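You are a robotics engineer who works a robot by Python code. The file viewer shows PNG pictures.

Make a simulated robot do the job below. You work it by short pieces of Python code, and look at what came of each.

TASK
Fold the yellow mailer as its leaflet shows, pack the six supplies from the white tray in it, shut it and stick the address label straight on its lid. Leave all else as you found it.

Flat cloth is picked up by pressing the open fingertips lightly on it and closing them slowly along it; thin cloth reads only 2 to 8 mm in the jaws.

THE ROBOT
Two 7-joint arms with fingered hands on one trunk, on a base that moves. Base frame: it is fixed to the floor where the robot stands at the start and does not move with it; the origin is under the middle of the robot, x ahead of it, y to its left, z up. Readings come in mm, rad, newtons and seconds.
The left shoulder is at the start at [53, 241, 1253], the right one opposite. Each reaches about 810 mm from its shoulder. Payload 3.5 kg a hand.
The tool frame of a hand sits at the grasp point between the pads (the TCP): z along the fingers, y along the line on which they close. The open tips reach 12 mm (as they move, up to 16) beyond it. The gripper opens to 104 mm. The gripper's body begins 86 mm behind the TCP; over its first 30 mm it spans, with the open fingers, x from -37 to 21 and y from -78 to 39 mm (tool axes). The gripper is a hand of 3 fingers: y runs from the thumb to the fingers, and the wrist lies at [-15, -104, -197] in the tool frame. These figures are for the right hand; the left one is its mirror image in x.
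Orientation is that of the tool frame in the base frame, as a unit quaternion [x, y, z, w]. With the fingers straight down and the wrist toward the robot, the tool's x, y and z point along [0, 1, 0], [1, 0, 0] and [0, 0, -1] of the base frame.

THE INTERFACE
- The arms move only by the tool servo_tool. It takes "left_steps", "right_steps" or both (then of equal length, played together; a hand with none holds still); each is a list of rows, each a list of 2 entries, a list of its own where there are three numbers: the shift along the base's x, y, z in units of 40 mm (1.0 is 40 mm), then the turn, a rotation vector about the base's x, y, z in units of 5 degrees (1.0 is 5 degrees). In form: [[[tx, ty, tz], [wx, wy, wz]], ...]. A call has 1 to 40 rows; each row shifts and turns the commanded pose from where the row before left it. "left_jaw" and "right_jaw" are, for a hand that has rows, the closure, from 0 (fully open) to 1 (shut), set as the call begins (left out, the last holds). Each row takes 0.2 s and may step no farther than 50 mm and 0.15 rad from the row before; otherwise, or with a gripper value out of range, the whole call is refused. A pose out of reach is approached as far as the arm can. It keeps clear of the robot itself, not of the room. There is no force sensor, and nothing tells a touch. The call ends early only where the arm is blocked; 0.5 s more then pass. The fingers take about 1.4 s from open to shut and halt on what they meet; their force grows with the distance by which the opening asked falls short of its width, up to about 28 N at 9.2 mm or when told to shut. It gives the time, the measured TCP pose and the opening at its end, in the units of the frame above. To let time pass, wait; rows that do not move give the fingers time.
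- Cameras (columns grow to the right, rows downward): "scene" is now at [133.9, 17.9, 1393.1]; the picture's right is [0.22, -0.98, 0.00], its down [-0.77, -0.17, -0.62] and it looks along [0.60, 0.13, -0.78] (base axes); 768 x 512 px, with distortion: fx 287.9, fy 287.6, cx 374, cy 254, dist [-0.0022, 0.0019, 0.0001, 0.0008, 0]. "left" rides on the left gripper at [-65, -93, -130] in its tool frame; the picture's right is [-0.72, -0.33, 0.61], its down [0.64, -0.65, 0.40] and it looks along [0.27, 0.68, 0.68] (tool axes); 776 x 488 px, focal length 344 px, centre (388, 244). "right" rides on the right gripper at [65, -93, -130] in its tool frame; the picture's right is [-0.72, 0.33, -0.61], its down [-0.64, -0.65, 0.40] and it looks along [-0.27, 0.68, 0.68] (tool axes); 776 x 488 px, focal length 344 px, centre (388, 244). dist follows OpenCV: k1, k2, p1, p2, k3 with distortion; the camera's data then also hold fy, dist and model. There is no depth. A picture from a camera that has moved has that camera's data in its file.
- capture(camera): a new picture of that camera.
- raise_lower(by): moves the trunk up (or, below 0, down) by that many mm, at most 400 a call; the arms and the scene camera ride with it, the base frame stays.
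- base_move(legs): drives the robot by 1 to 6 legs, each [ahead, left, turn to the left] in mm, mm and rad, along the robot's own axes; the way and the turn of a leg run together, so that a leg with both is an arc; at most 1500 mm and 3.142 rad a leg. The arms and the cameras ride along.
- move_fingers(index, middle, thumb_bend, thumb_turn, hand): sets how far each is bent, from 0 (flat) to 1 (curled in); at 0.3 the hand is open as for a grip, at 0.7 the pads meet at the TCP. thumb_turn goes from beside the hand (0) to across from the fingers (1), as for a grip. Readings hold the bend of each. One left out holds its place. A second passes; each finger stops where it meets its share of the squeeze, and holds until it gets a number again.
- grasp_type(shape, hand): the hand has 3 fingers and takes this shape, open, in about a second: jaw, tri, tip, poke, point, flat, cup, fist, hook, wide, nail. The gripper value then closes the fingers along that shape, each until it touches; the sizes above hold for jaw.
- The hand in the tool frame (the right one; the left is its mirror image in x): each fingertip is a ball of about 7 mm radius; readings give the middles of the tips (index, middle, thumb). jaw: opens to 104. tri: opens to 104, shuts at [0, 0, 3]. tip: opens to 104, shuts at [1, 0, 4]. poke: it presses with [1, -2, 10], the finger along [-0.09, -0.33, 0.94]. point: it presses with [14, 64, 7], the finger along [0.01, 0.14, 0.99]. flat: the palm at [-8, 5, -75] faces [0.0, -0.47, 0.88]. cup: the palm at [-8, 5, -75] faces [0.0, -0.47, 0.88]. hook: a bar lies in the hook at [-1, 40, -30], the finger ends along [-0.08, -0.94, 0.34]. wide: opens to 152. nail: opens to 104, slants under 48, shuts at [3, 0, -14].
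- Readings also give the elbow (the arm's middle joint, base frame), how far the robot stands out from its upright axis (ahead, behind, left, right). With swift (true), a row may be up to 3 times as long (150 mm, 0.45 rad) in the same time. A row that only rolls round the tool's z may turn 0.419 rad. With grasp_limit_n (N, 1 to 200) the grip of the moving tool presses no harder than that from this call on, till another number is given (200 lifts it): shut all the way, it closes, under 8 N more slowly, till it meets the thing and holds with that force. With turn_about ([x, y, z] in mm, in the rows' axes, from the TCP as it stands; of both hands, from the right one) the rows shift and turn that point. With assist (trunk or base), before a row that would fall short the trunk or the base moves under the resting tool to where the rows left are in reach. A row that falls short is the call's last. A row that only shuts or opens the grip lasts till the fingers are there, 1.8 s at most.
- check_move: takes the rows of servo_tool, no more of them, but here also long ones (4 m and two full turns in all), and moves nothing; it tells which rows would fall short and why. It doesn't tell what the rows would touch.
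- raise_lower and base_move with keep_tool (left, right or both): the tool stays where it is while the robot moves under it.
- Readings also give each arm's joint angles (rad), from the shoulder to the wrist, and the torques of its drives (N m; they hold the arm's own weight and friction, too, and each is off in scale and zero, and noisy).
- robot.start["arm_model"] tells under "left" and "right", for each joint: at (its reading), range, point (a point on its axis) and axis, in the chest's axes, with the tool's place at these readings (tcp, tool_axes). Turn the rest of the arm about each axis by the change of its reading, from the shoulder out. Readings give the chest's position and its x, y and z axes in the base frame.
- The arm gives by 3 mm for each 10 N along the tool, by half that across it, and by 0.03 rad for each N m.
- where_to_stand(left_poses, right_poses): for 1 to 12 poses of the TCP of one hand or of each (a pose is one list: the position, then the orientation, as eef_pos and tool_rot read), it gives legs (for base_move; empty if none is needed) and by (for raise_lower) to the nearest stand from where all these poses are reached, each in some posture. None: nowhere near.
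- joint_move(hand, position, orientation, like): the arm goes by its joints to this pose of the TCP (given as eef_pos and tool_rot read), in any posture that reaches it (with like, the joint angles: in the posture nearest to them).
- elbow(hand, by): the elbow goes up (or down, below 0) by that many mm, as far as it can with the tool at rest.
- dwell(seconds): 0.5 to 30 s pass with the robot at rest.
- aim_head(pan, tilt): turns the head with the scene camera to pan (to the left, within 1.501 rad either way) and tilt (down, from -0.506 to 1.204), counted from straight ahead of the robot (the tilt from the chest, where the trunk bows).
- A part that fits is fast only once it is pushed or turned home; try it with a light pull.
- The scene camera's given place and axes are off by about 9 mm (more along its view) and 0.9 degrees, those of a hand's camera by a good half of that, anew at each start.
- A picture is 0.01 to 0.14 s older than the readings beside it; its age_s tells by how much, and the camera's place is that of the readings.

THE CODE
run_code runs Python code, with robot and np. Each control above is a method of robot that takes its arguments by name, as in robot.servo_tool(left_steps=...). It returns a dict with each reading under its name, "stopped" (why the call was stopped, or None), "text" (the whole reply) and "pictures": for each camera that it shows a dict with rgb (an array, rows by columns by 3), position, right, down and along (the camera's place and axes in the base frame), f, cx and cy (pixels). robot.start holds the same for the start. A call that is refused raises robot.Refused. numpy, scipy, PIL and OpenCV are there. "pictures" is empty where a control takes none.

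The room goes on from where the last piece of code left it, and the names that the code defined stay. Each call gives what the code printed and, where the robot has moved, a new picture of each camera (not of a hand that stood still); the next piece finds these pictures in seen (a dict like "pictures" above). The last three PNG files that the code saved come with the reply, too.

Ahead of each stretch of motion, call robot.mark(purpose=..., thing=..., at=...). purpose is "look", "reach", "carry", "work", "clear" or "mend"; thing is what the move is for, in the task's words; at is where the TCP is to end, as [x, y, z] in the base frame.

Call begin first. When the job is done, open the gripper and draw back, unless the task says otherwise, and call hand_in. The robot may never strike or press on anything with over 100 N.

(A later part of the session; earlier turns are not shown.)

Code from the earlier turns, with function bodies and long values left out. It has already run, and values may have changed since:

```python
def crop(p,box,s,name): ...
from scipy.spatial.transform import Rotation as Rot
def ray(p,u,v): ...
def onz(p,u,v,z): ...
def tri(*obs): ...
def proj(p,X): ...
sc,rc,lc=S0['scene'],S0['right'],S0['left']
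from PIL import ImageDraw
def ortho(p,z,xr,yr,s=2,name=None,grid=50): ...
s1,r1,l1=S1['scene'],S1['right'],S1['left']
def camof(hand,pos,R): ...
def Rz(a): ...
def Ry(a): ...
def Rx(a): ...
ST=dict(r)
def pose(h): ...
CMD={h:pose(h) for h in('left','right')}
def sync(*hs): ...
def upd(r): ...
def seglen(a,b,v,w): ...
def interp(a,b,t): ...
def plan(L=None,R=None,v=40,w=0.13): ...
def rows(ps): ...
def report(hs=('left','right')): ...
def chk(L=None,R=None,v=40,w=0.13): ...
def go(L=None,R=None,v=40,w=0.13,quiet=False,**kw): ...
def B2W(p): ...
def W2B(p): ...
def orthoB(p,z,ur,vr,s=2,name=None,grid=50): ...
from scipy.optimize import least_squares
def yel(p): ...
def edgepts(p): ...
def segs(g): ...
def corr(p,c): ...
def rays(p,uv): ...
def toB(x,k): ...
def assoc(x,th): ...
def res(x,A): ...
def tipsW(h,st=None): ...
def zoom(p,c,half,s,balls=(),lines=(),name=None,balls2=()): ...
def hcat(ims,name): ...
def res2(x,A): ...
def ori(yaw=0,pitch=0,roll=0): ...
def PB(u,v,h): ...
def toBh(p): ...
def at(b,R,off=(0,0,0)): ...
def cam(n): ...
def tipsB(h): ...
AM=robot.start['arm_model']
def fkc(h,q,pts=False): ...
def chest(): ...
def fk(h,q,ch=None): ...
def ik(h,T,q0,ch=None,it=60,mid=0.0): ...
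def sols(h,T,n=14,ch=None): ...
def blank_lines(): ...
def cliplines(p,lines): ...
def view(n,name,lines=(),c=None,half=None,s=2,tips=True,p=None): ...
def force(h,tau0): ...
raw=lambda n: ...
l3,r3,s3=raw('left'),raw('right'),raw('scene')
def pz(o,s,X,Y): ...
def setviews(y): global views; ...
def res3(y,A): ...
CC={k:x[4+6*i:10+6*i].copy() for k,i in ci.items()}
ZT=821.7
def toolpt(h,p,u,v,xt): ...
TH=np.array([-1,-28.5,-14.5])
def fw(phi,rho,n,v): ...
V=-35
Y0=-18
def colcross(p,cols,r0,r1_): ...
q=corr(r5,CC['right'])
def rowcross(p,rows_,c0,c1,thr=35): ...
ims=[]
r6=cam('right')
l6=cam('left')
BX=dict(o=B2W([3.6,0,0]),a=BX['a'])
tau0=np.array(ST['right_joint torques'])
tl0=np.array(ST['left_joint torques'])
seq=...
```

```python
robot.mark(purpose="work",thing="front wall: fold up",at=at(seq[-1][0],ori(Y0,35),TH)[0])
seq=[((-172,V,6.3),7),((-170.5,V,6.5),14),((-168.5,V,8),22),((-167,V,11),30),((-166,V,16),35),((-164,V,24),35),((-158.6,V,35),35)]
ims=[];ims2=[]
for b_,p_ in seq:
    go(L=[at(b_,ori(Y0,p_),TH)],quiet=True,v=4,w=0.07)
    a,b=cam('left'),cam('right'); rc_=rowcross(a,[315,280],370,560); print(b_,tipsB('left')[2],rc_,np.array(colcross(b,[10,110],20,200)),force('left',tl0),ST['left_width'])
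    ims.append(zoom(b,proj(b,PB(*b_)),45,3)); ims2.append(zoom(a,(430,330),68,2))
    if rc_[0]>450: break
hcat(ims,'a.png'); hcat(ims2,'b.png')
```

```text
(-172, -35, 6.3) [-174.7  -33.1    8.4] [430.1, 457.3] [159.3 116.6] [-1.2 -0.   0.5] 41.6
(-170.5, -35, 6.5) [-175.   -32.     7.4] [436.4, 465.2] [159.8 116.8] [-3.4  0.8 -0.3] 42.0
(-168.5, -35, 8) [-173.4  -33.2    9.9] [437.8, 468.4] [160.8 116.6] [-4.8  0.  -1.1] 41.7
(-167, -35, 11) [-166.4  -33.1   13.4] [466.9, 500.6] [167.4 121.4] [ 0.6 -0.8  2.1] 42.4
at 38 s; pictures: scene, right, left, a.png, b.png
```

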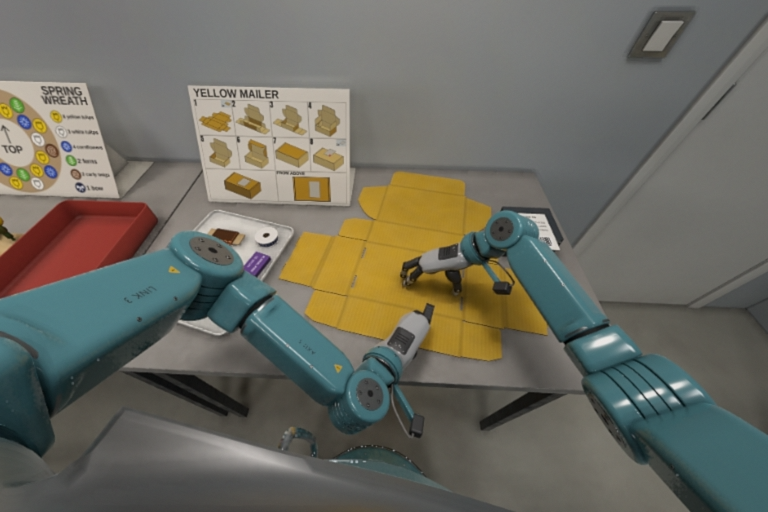

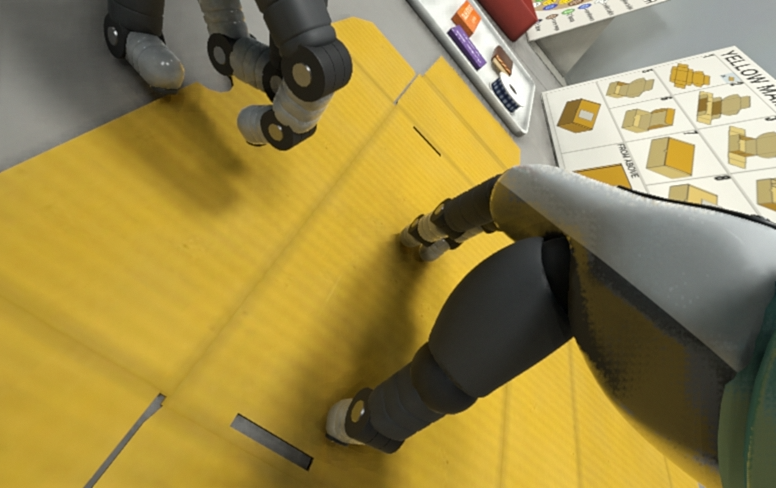

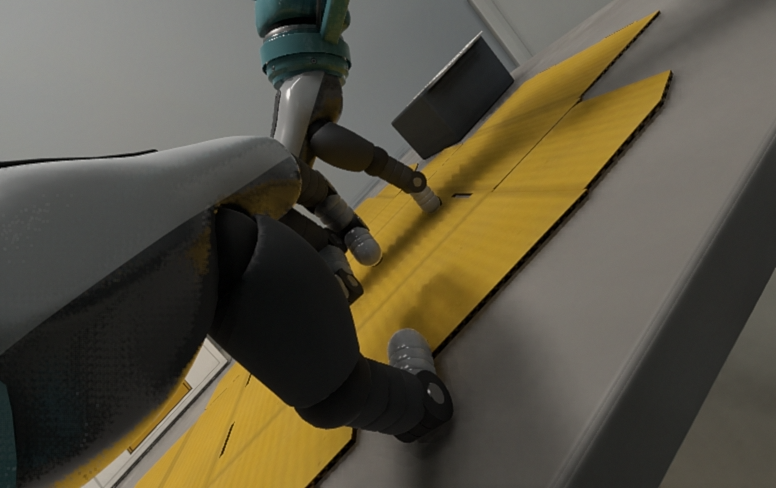

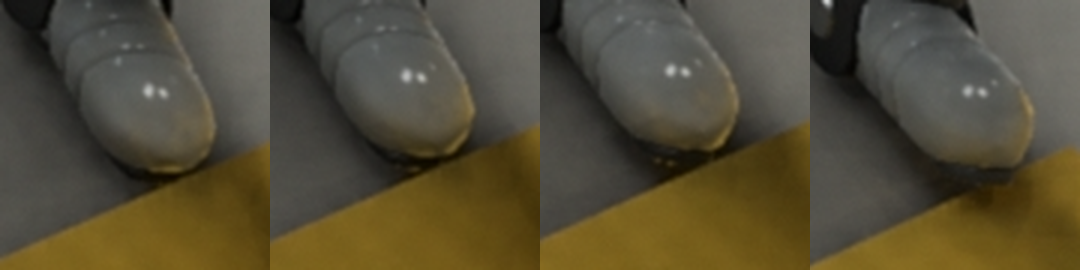

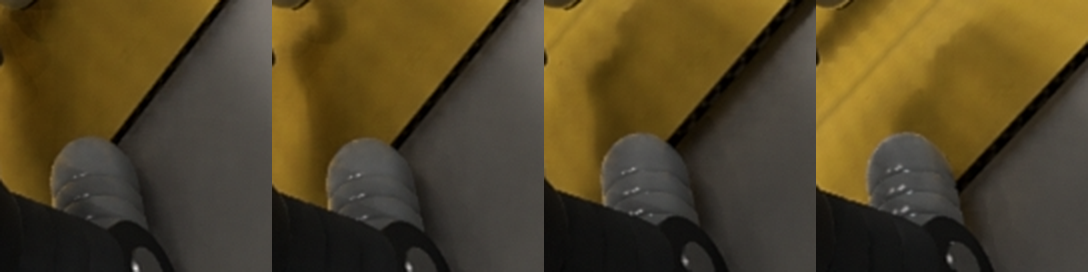

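```python
K=0.992
def mirror(P): return [(a,-b) for a,b in P]
def M4(R=np.eye(3),t=(0,0,0)): M=np.eye(4); M[:3,:3]=R; M[:3,3]=t; return M
def hinge(p,ax,a):
    R=Rot.from_rotvec(np.radians(a)*np.array(ax,float)).as_matrix(); p=np.array([p[0]*K,p[1]*K,0.85]); return M4(R,p-R@p)
PAN={'floor':[(-85,-131),(-85,131),(85,131),(85,-131)],
 'F':[(-85,-128),(-168,-128),(-168,-10.7),(-160,-8),(-157,0),(-160,8),(-168,10.7),(-168,128),(-85,128)],
 'B':[(85,-128),(168,-128),(168,128),(85,128)],'lid':[(168,-120),(332,-120),(332,120),(168,120)],
 'tuck':[(332,-115),(390,-115),(403,-109),(409,-96),(409,96),(403,109),(390,115),(332,115)]}
side={'eF':[(-87.5,128),(-165.5,128),(-162,184),(-149,208),(-91,208),(-87.5,204)],'eB':[(87.5,128),(165.5,128),(162,184),(149,208),(91,208),(87.5,204)],
 'S':[(-86,131),(-86,215),(86,215),(86,131)],'st':[(-82.5,215),(-82.5,222),(82.5,222),(82.5,215)],
 'I':[(-82.5,222),(-79,302),(-60,302),(-60,305),(-30,305),(-30,302),(30,302),(30,305),(60,305),(60,302),(79,302),(82.5,222)],
 'W':[(169.5,120),(172,135),(181,151),(196,167),(216,181),(240,193.5),(300,193.5),(326,120)]}
for k_,v_ in side.items(): PAN[k_+'l']=v_; PAN[k_+'r']=mirror(v_)
ANG={k_:0.0 for k_ in PAN if k_!='floor'}; ANG.update(du=0.,dv=0.,dh=0.,yaw=0.,tp=0.,tr=0.)
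def frames(A):
    T={'floor':M4(Rz(A['yaw']),(A['du'],A['dv'],A['dh']))@hinge((85,0),(0,1,0),A['tp'])@hinge((0,0),(1,0,0),A['tr'])}
    T['F']=T['floor']@hinge((-85,0),(0,1,0),A['F']); T['B']=T['floor']@hinge((85,0),(0,-1,0),A['B'])
    T['lid']=T['B']@hinge((168,0),(0,-1,0),A['lid']); T['tuck']=T['lid']@hinge((332,0),(0,-1,0),A['tuck'])
    for n,s_ in(('l',1),('r',-1)):
        for c,par,v_ in(('eF','F',128),('eB','B',128),('S','floor',131),('st','S'+n,215),('I','st'+n,222),('W','lid',120)):
            T[c+n]=T[par]@hinge((0,s_*v_),(s_,0,0),A[c+n])
    return T
def mpt(pan,u,v,n=0,A=None,T=None):   # point of a panel (flat coords, n = offset toward the inner face) in the box frame
    T=T or frames(A or ANG); return (T[pan]@np.array([u*K,v*K,0.85+n,1]))[:3]
def model(A=None,only=None):
    T=frames(A or ANG); L=[]
    for k_,P in PAN.items():
        if only and k_ not in only: continue
        L.append([PB(*mpt(k_,u,v,T=T)) for u,v in P+P[:1]])
    for a in(1,-1):
        for b in(1,-1): L.append([PB(*mpt('floor',u,v,0.85,T=T)) for u,v in[(a*27.5,b*122),(a*62,b*122),(a*62,b*126.3),(a*27.5,b*126.3),(a*27.5,b*122)]])
    return L
def fit(obs,free,prior=30,upd_=True):
    def f(z):
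        A=dict(ANG); A.update(zip(free,z)); T=frames(A)
        return np.r_[np.concatenate([proj(p,PB(*mpt(*m,T=T)))-uv for p,uv,m in obs]),(z-z0)/prior]
    z0=np.array([ANG[k_] for k_ in free]); s=least_squares(f,z0,loss='soft_l1',f_scale=2)
    print({k_:round(float(v_),1) for k_,v_ in zip(free,s.x)},'res',np.abs(s.fun[:-len(free)]).reshape(-1,2).max(1).round(1))
    if upd_: ANG.update(zip(free,map(float,s.x)))
def rebase():
    global BX
    BX=dict(o=B2W([ANG['du'],ANG['dv'],0]),a=BX['a']+ANG['yaw']); ANG.update(du=0.,dv=0.,yaw=0.); print(BX)
ps=view('scene','a.png',model(),c=(400,290),half=(200,130),s=4.5)
for px in[(200,372),(400,382),(560,390)]: print(toBh(onz(ps,*px,ZT)))
pl=cam('left')
for px in[(556,480),(640,320),(740,170)]: print(toBh(onz(pl,*px,ZT)))
print(toBh([*ST['robot x, y, heading'][:2],0]))
```

```text
[-307.22  349.24    0.  ]
[-234.66  -24.41    0.  ]
[-178.75 -312.75    0.  ]
[-226.13  -45.58    0.  ]
[-215.12  -88.38    0.  ]
[-206.62 -142.85    0.  ]
[-522.87  -36.69 -821.7 ]
at 41 s; pictures: a.png
```

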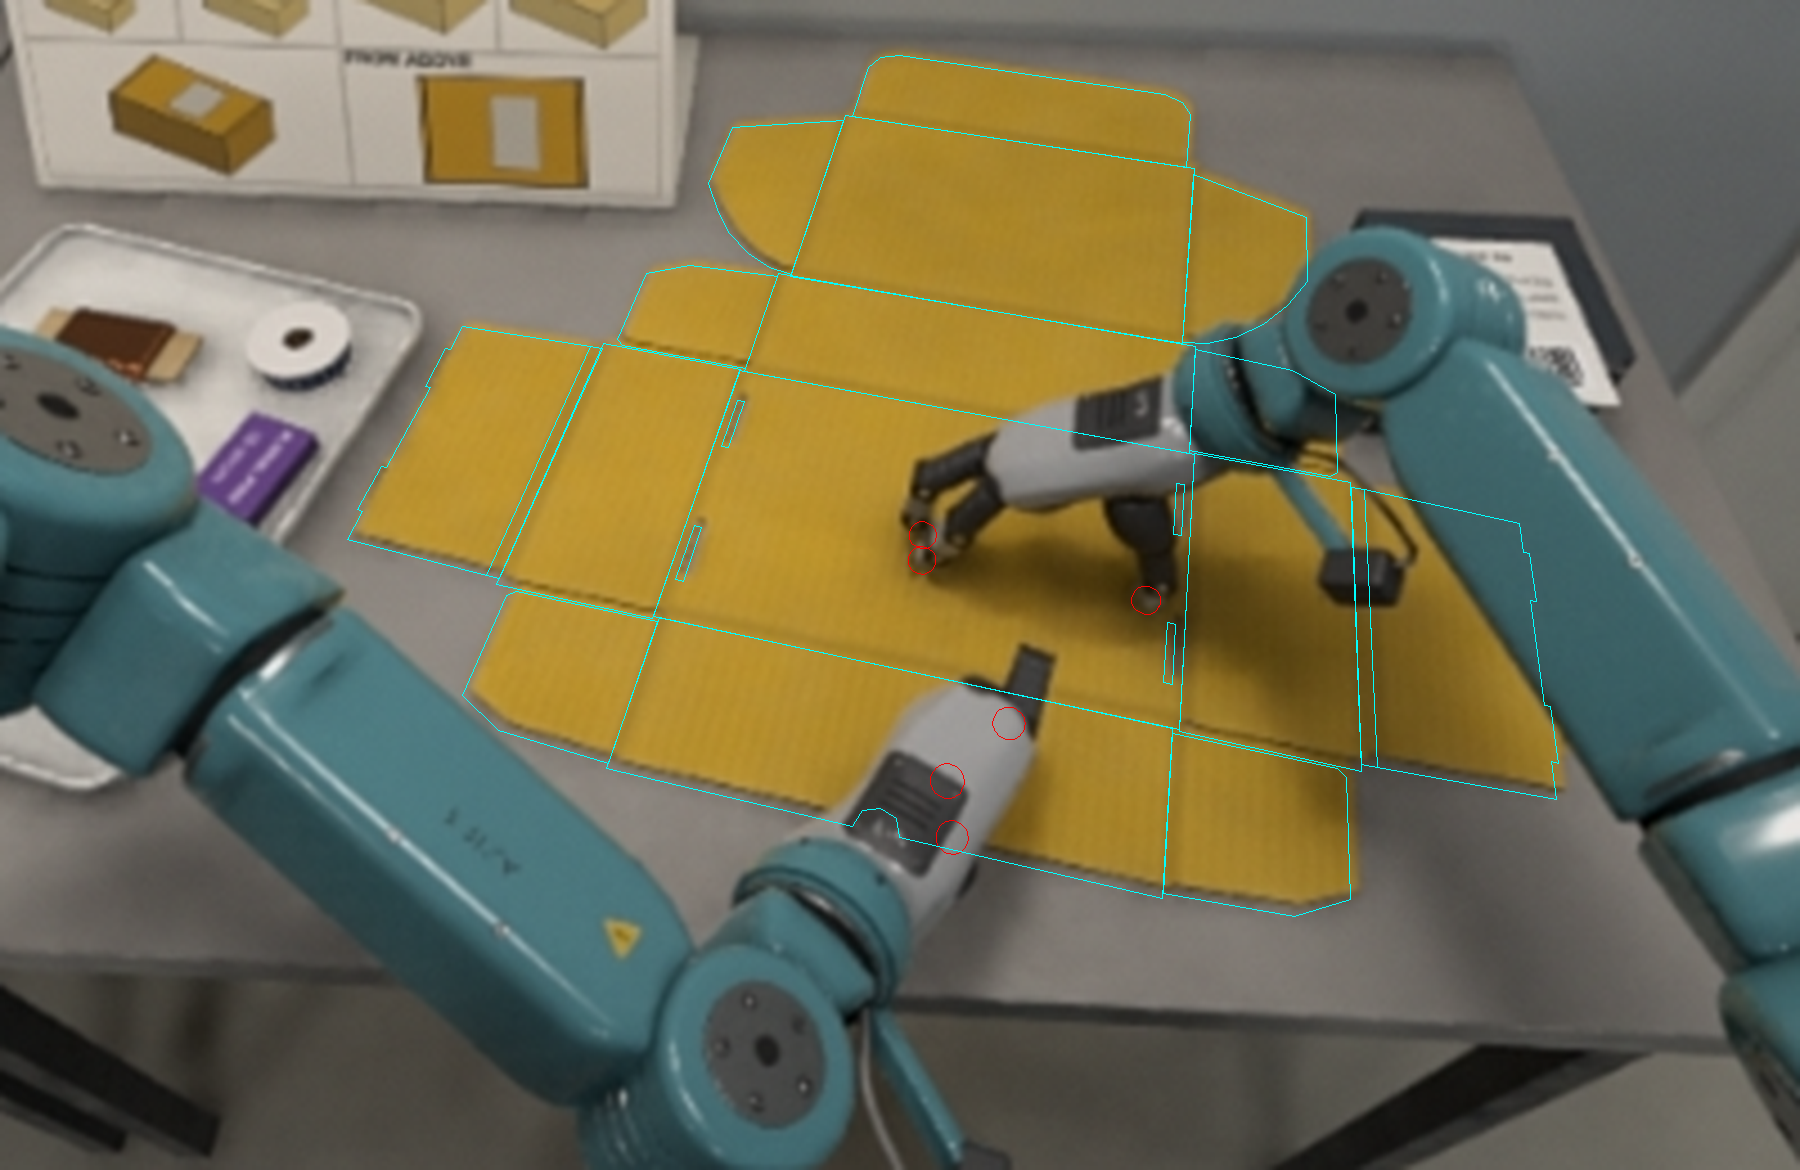

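```python
def orthoM(p,h,ur,vr,s,name=None,A=None):
    im=orthoB(p,ZT+h,ur,vr,s,None,grid=50); d=ImageDraw.Draw(im)
    for l in model(A):
        b=toBh(np.array(l)); d.line([((vr[1]-q_[1])*s,(ur[1]-q_[0])*s) for q_ in b],fill=(0,255,255))
    if name: im.save(name)
    return im
ANG['du']=4
hcat([orthoM(corr(lc,CC['left']),0,(50,450),(-330,-100),2.5),orthoM(corr(r1,CC['right']),0,(50,450),(-330,-100),2.5),orthoM(corr(l1,CC['left']),0,(50,450),(100,360),2.5)],'a.png')
orthoM(corr(s3,CC['scene']),0,(-330,480),(-420,650),1.6,'b.png')
```

```text
at 41 s; pictures: a.png, b.png
```

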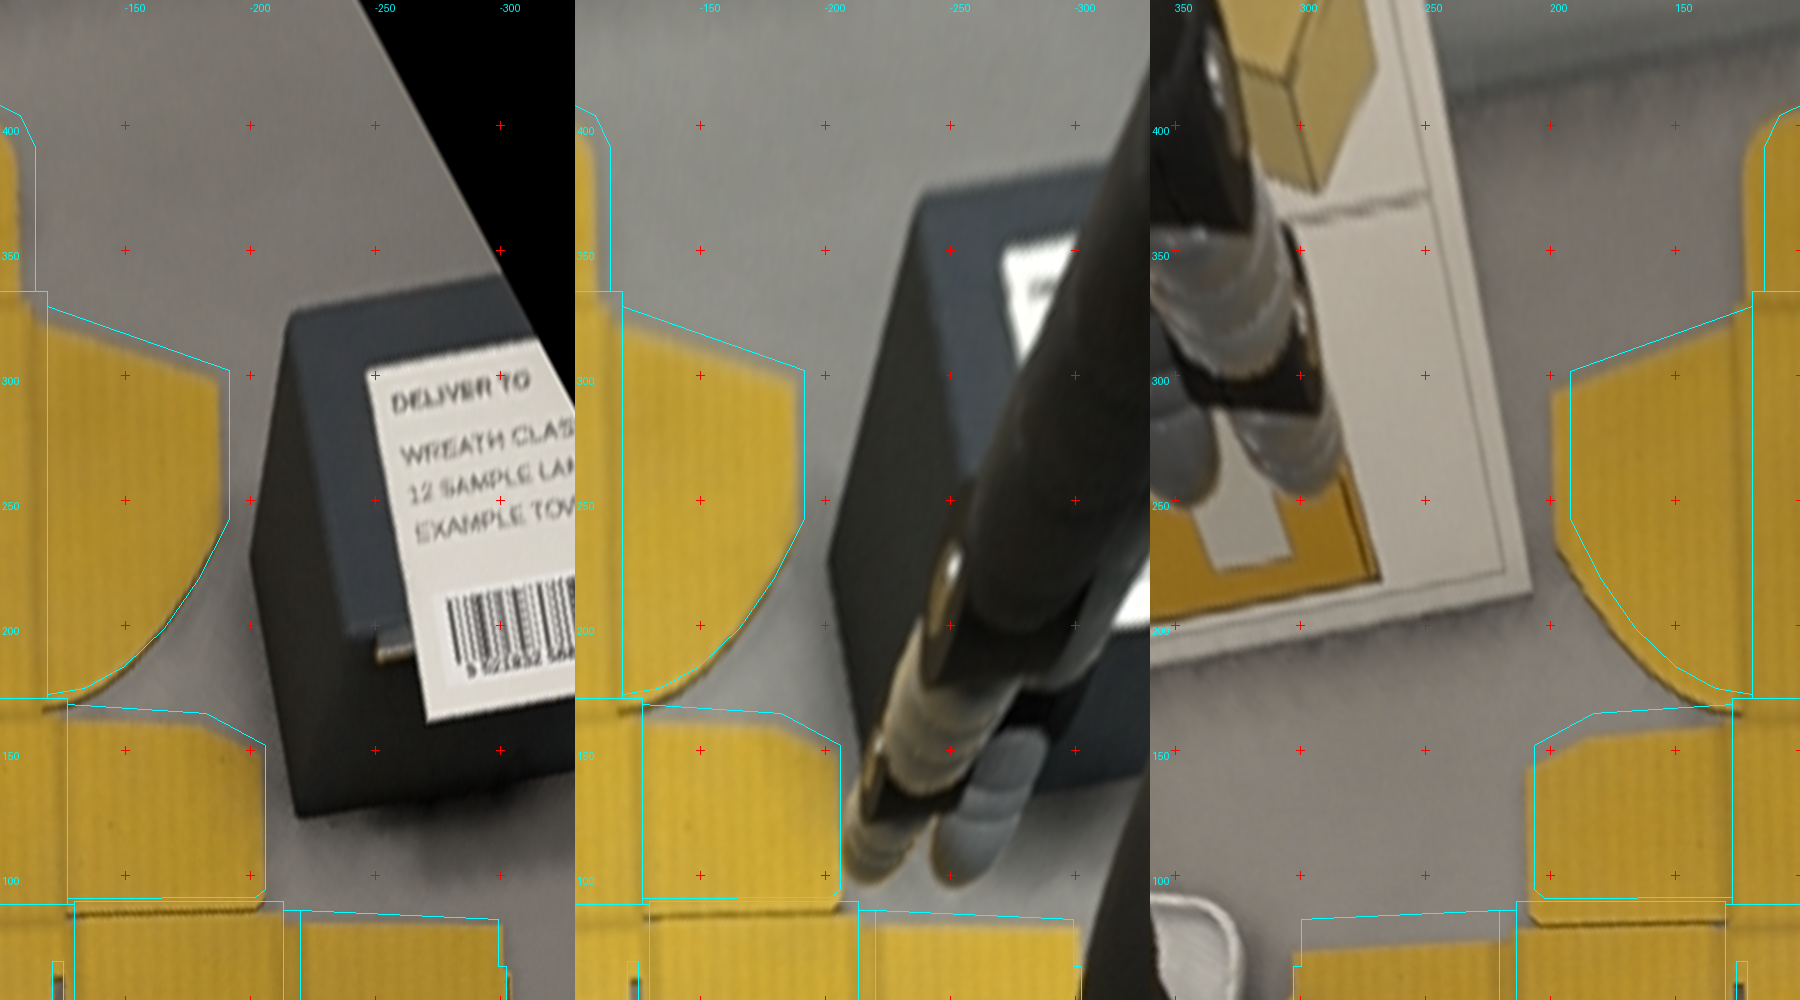

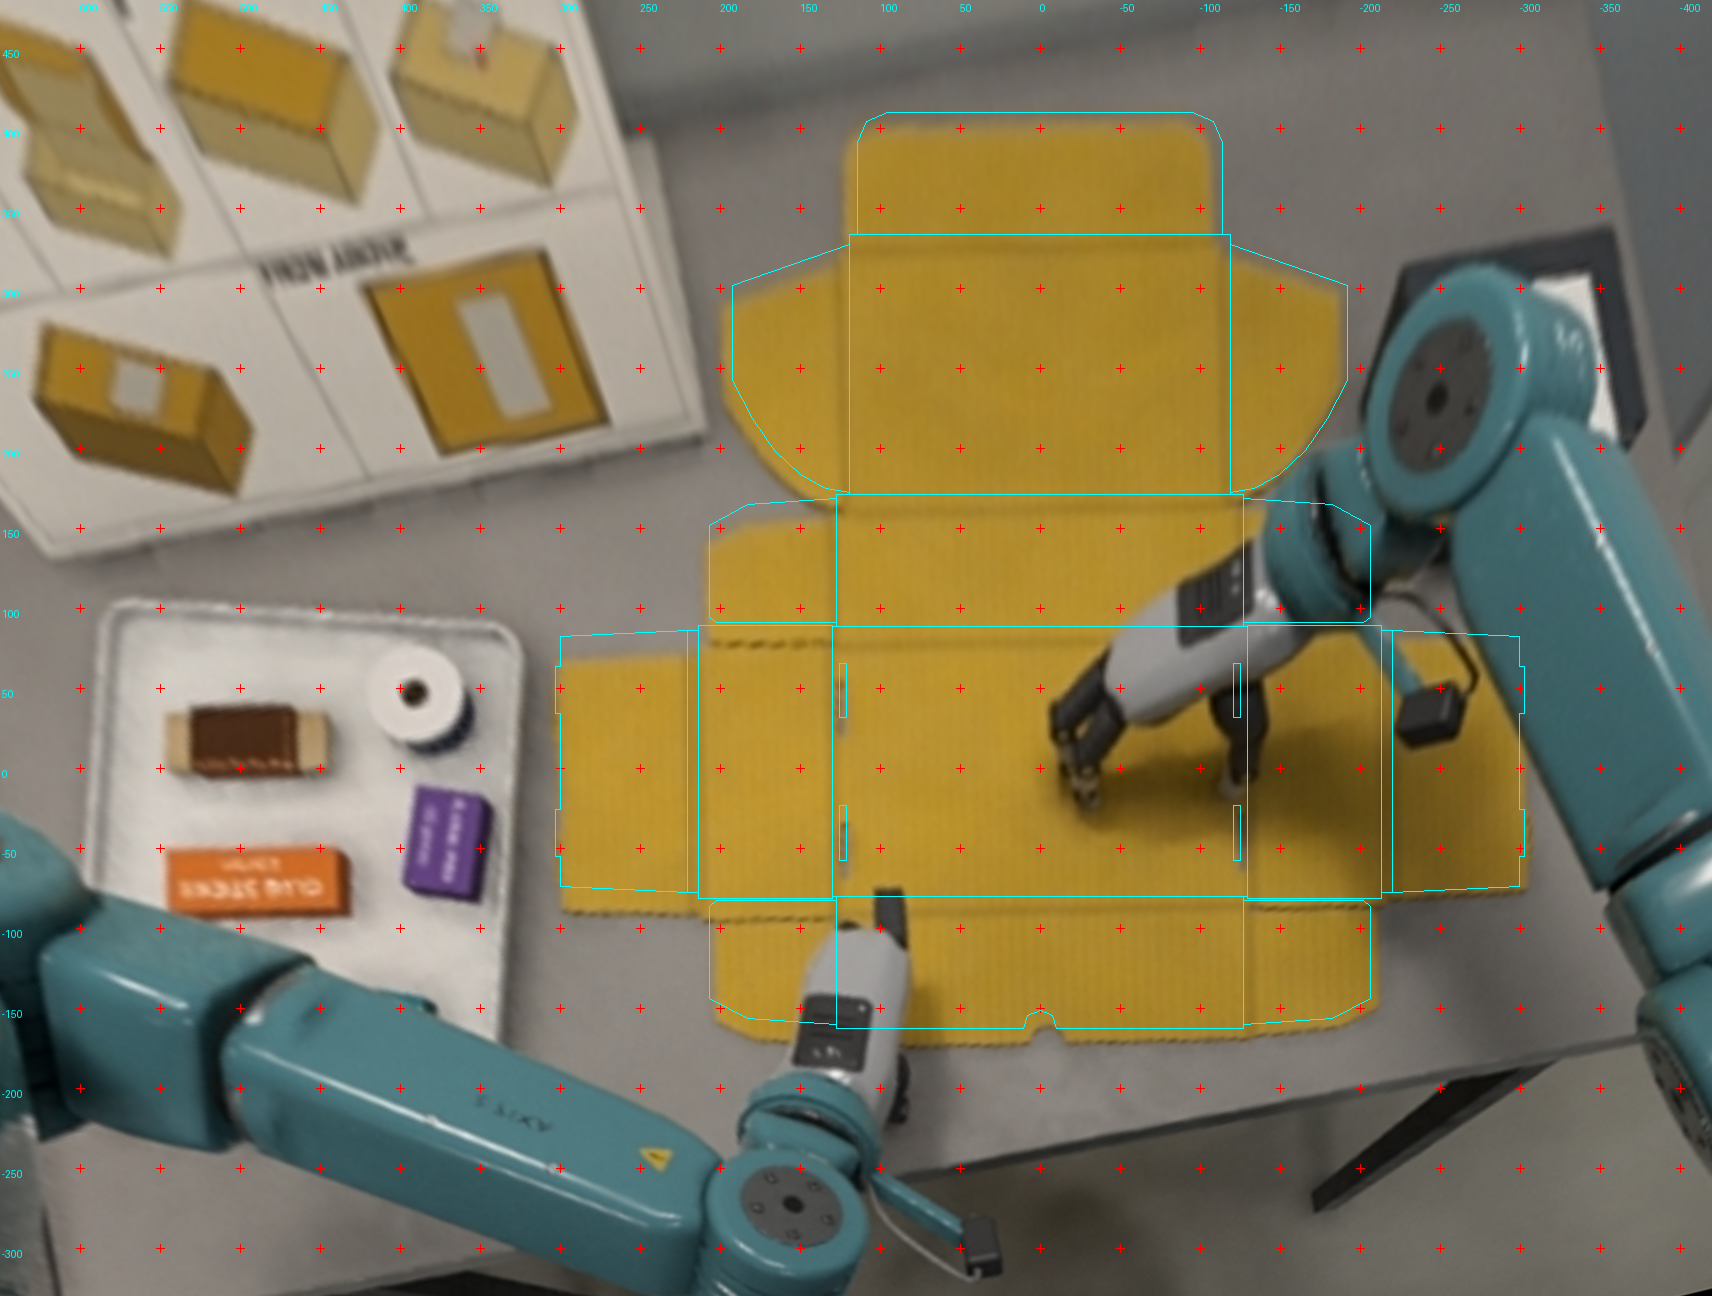

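```python
robot.mark(purpose="work",thing="mailer blank: slide its front wall over the table's edge",at=PB(-122,-52,6))
Lw=[at((-175,-20,45),ori(-22,28),TH),at((-215,50,70),ori(-38,20),TH),at((-265,135,85),ori(-55,12))]
Rw=[at((-20,-55,6),ori(90)),at((-70,-52,6),ori(90)),at((-123,-52,6),ori(90))]
o=chk(L=Lw,R=Rw)
if 'every row' in o['text']:
    go(L=Lw,R=Rw,v=[20,16,16],w=0.1)
    upd(robot.grasp_type(shape='flat',hand='left')); print(ST['left_fingertips'],ST['left_bend'],tipsB('left'))
    ANG['du']=-98; ANG['dv']=3
    ps=view('scene','a.png',model(),c=(400,320),half=(200,130),s=4.5)
```

```text
left hand would fall short: row 8 (row 8: joint 4 at its end (1 is at the shoulder); short by 12.0 mm and 0.017 rad; the last pose is in reach with the trunk moved by 50.0 mm; with assist the robot looks for a place from which the rows are in reach)
left fingertips at the last pose, as now bent (base frame): [[386.0, 410.0, 927.0], [383.0, 450.0, 952.0], [367.0, 463.0, 916.0]]
right fingertips at the last pose, as now bent (base frame): [[470.0, 268.0, 824.0], [487.0, 265.0, 823.0], [443.0, 158.0, 827.0]]
at 41 s; pictures: scene
```

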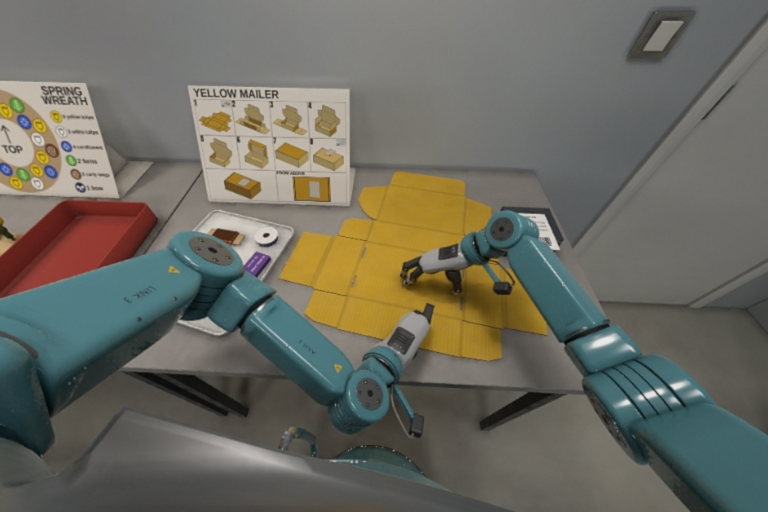

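```python
for q4 in(2.513,2.3,0.5,0.035):
    q_=list(AM['left']['at']); q_[3]=q4; P=fkc('left',q_,True)[2]; print(q4,np.linalg.norm(P[5]-P[1]))
def sw(h,T,d=(0,0,0)):
    c,Rc=chest(); s_=c+Rc@np.array(AM[h]['point'][1])+Rz(BX['a'])@np.array(d,float); w_=T[0]+T[1]@np.array([-15 if h=='right' else 15,-104,-197]); return int(np.linalg.norm(w_-s_)),toBh(w_).round()
FT=np.array([-5,106,-25])
for yaw,pit in((-55,12),(-45,15),(-65,10)):
    for b in[(-255,35,-10),(-235,35,60),(-190,35,140),(-125,35,190)]:
        T=at(b,ori(yaw,pit),FT); print(yaw,pit,b,sw('left',T),sw('left',T,(-50,0,0))[0])
for b,yaw in(((50,-40,6),60),((30,-40,6),70),((50,-40,6),80)): print(sw('right',at(b,ori(yaw))),sw('right',at(b,ori(yaw)),(-50,0,0))[0])
```

```text
2.513 234.94066804339712
2.3 290.09413463473504
0.5 576.1729340679753
0.035 580.8844546553956
-55 12 (-255, 35, -10) (332, array([-377.,  244.,  115.])) 351
-55 12 (-235, 35, 60) (275, array([-357.,  244.,  185.])) 300
-55 12 (-190, 35, 140) (235, array([-312.,  244.,  265.])) 273
-55 12 (-125, 35, 190) (259, array([-247.,  244.,  315.])) 304
-45 15 (-255, 35, -10) (334, array([-416.,  224.,  102.])) 347
-45 15 (-235, 35, 60) (271, array([-396.,  224.,  172.])) 290
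-45 15 (-190, 35, 140) (218, array([-351.,  224.,  252.])) 250
-45 15 (-125, 35, 190) (230, array([-286.,  224.,  302.])) 273
-65 10 (-255, 35, -10) (341, array([-337.,  258.,  123.])) 364
-65 10 (-235, 35, 60) (290, array([-317.,  258.,  193.])) 320
-65 10 (-190, 35, 140) (262, array([-272.,  258.,  273.])) 302
-65 10 (-125, 35, 190) (293, array([-207.,  258.,  323.])) 340
(543, array([  11., -138.,  203.])) 587
(540, array([   9., -143.,  203.])) 584
(573, array([  47., -145.,  203.])) 618
at 41 s; pictures: none, as the robot has not moved
```

```python
robot.mark(purpose="work",thing="mailer blank: slide its front wall over the table's edge",at=PB(-122,-52,6))
Lw=[at((-178,-15,45),ori(-22,30),TH),at((-260,70,55),ori(-38,32),TH),at((-300,70,35),ori(-50,33),FT)]
Rw=[at((-20,-55,6),ori(90)),at((-70,-52,6),ori(90)),at((-123,-52,6),ori(90))]
print(toBh(Lw[-1][0]))
o=chk(L=Lw,R=Rw)
if 'every row' in o['text']:
    go(L=Lw,R=Rw,v=[20,22,20],w=0.1)
    upd(robot.grasp_type(shape='flat',hand='left')); print(ST['left_fingertips'],ST['left_bend'],tipsB('left'))
    ANG['du']=-98; ANG['dv']=3
    ps=view('scene','a.png',model(),c=(400,320),half=(200,130),s=4.5)
```

```text
[-344.56  130.88  -43.7 ]
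every row is in reach
left fingertips at the last pose, as now bent (base frame): [[307.0, 437.0, 806.0], [298.0, 483.0, 816.0], [285.0, 481.0, 776.0]]
right fingertips at the last pose, as now bent (base frame): [[470.0, 268.0, 824.0], [487.0, 265.0, 823.0], [443.0, 158.0, 827.0]]
left [301.4 452.4 776.7] err [-0.1  1.7 -1.3] rot err [ 0.1 -0.4  0.1] w 41.6 q [0.609, 1.068, -2.164, 1.936, -1.759, -0.902, 2.286]
right [463.9 211.8 833. ] err [ 1.4 -0.9  5.3] rot err [ 1.2 -0.7 -0.5] w 96.6 q [0.497, 0.286, -0.688, 1.663, 0.967, -1.33, -0.84]
[[-10.1, 91.5, -20.7], [11.2, 104.4, -17.0], [-48.9, 52.0, -46.0]] [0.04, 0.01, 0.33, 0.17] [[-311.1   75.6   22.4]
 [-286.6   79.5   26.5]
 [-371.    86.5   21.8]]
at 47 s; pictures: scene, right, left, a.png
```

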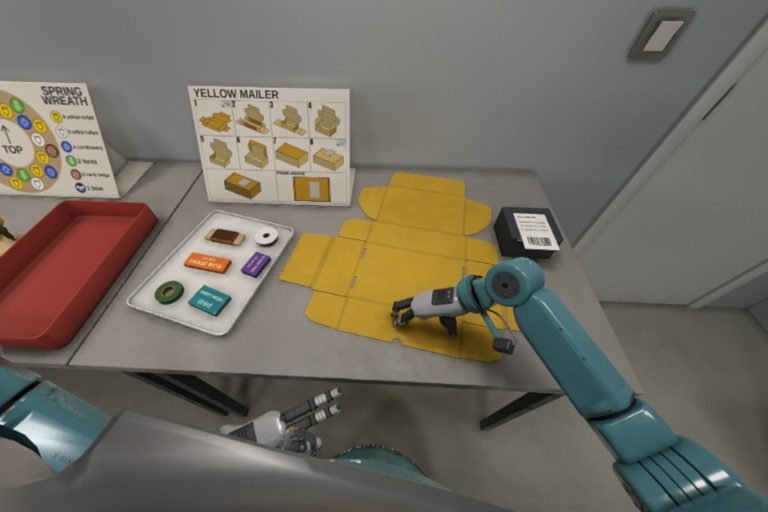

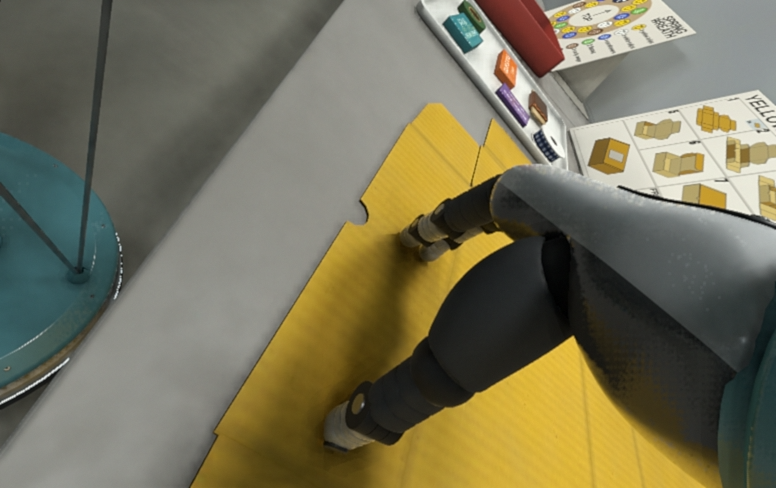

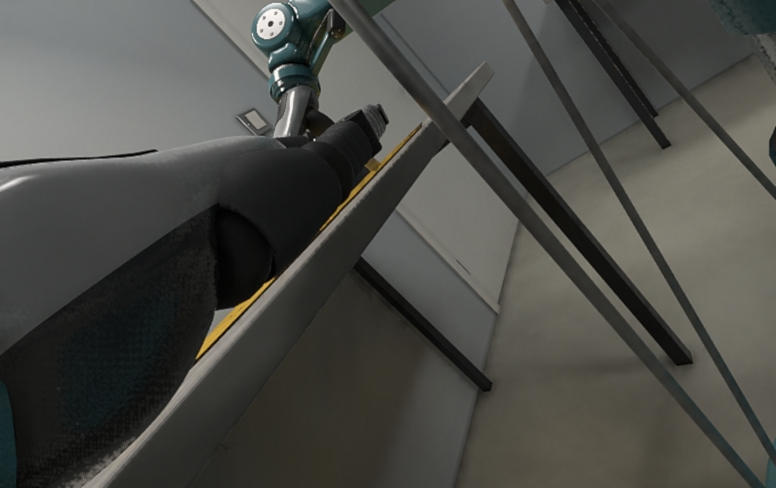

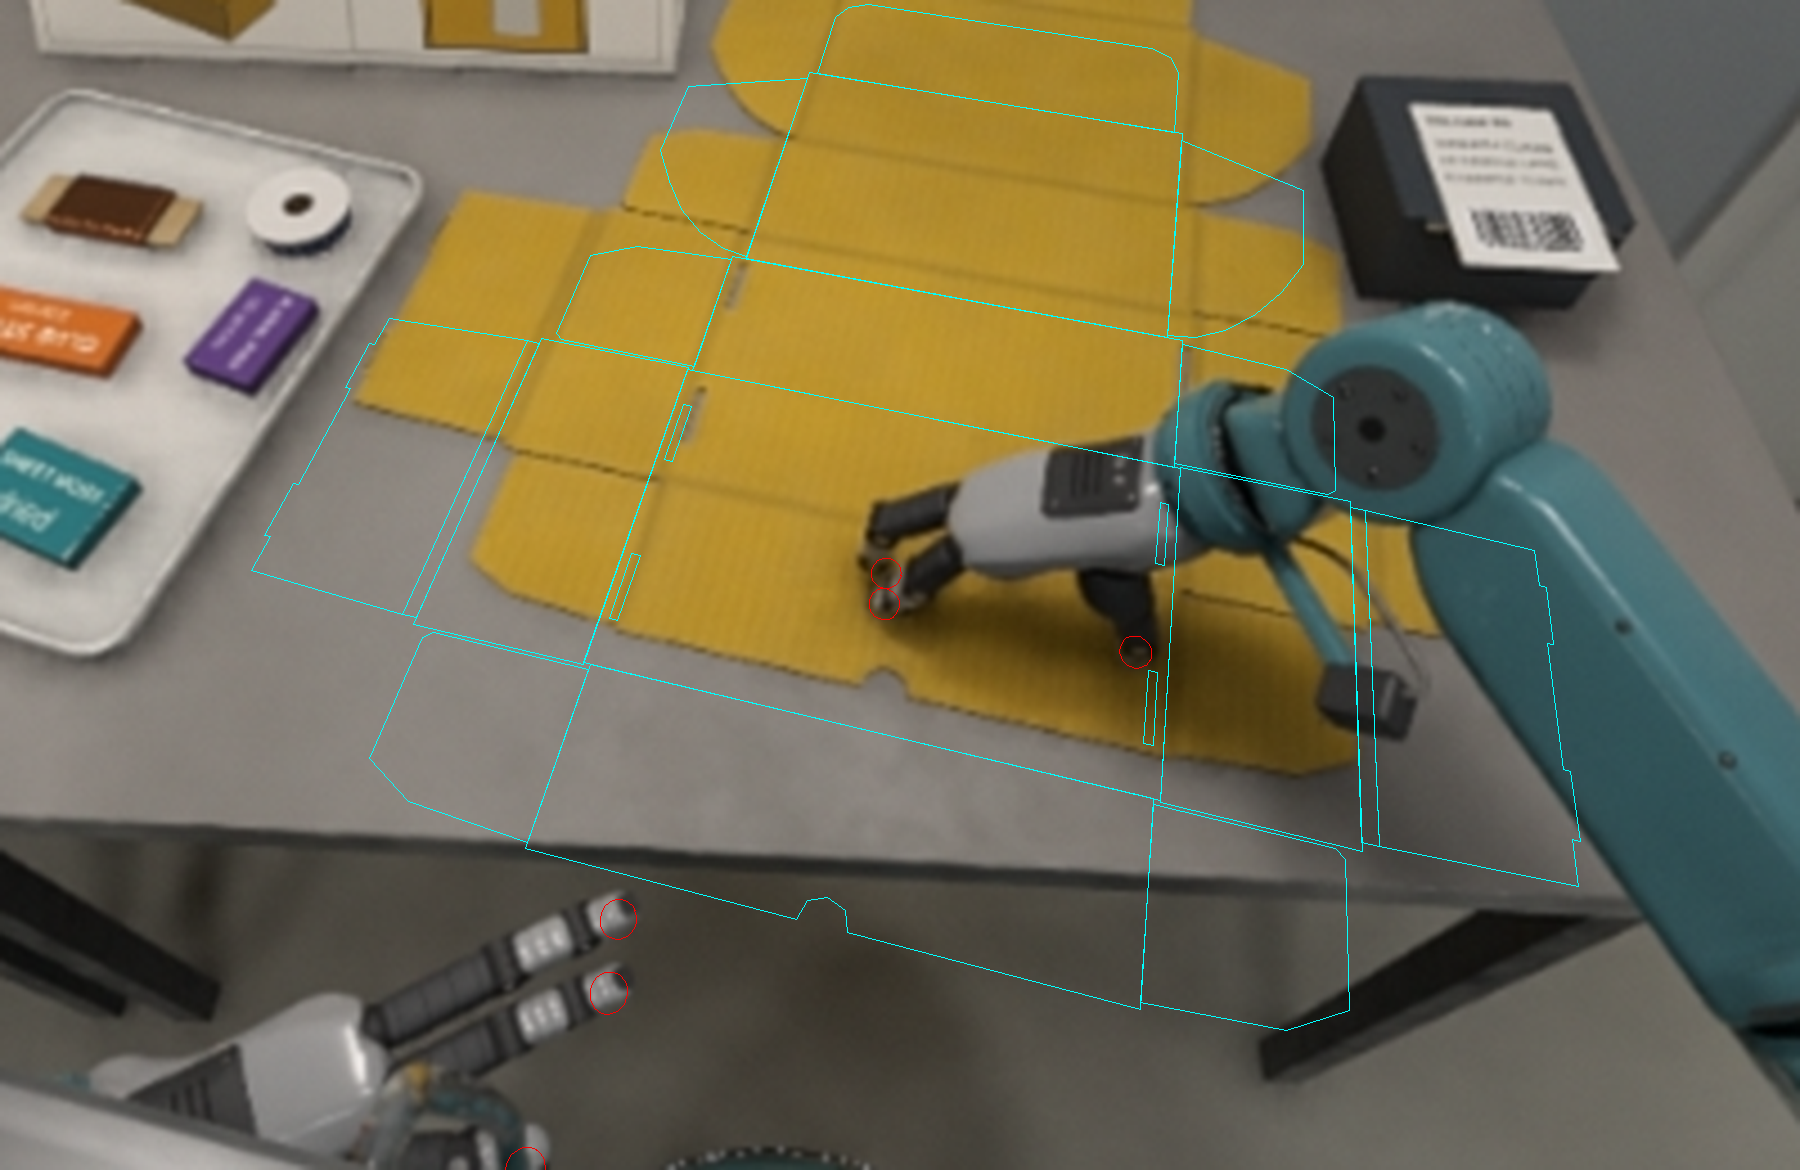

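```python
ANG['du']=4; ANG['dv']=0
robot.mark(purpose="mend",thing="floor of the mailer (press with the pads)",at=PB(0,-15,0))
go(R=[at((-115,-50,28),ori(90)),at((0,-15,28),ori(90))],v=[22,40])
upd(robot.grasp_type(shape='wide',hand='right')); print(ST['right_fingertips'],ST['right_bend'],tipsB('right'))
view('right','a.png',model())
```

```text
right [590.5 214.2 850.6] err [-0.5  0.6  0.9] rot err [0.1 0.1 0.1] w 98.3 q [0.895, 0.021, -0.677, 0.953, 1.049, -1.293, -1.091]
[[5.4, 83.1, -13.0], [-10.7, 82.1, -12.2], [-0.1, -82.8, -13.4]] [0.14, 0.17, 0.0, 1.0] [[ -5.9  68.3  41.7]
 [ 10.2  67.2  40.9]
 [ -0.6 -97.7  41.7]]
at 49 s; pictures: scene, right, a.png
```

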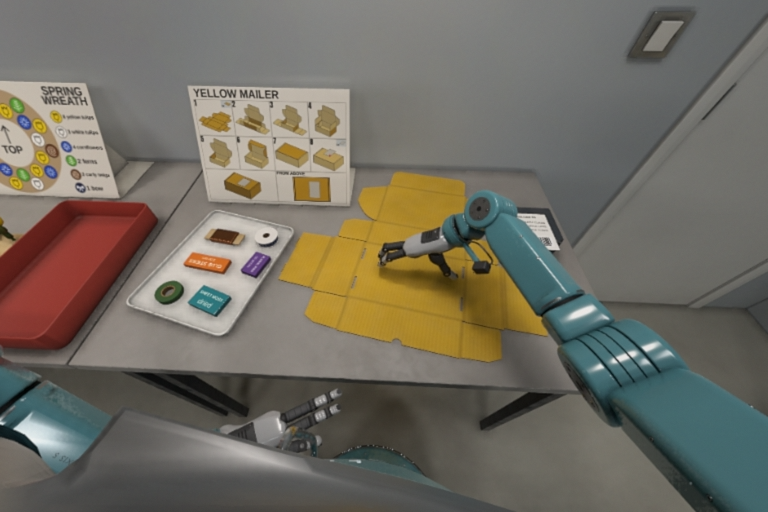

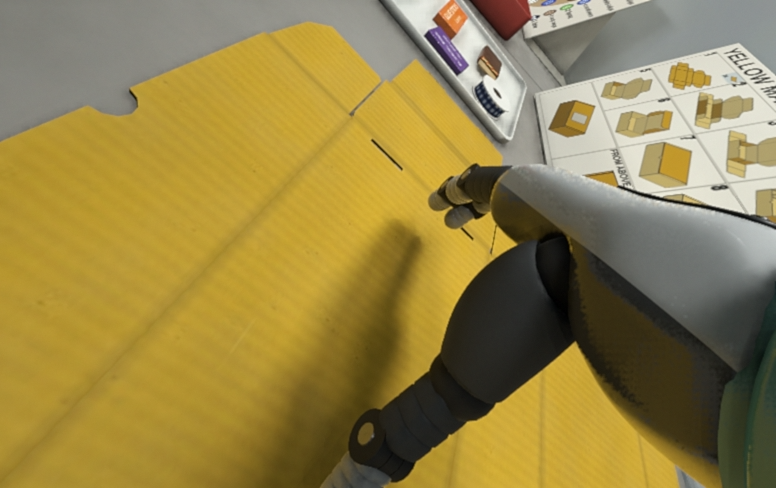

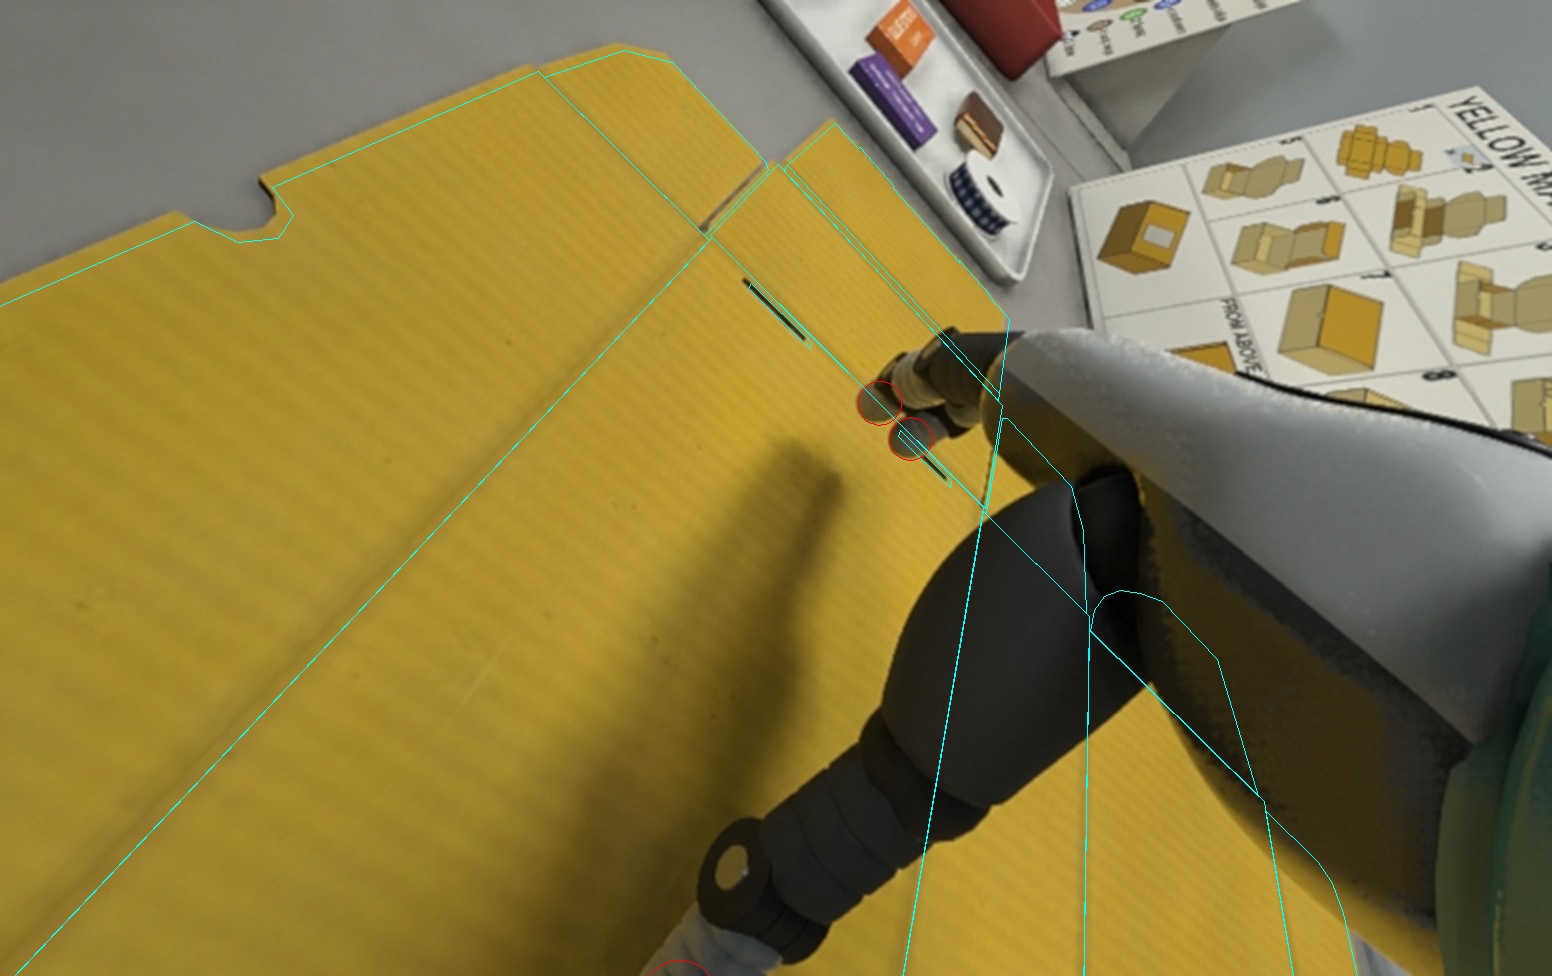

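```python
ANG['du']=1
robot.mark(purpose="work",thing="mailer blank: slide its front wall over the table's edge",at=PB(-100,-12,-7))
go(R=[at((0,-15,2),ori(90)),at((0,-15,-7),ori(90))],v=[14,5])
a=cam('right'); print(tipsB('right'))
go(R=[at((-25,-13,-7),ori(90))],v=13)
b=cam('right')
def notchx(p):
    y_=yel(p); return (y_[:200,:300]>55).sum()
print(notchx(a),notchx(b)); hcat([zoom(a,(300,180),(250,180),1.8),zoom(b,(300,180),(250,180),1.8)],'a.png')
```

```text
right [589.8 211.9 815.7] err [-1.2 -1.7  1. ] rot err [ 0.2 -0.   0.1] w 151.5 q [0.883, -0.01, -0.674, 0.822, 1.056, -1.215, -1.194]
[[  -7.4   66.4    8.2]
 [  10.    65.9    6.9]
 [  -1.  -101.3    8.4]]
right [564.7 220.9 815.4] err [-2.8 -1.6  0.7] rot err [ 0.2 -0.1 -0.1] w 151.6 q [0.787, 0.045, -0.695, 1.033, 1.016, -1.239, -1.084]
50235 29971
at 51 s; pictures: scene, right, a.png
```

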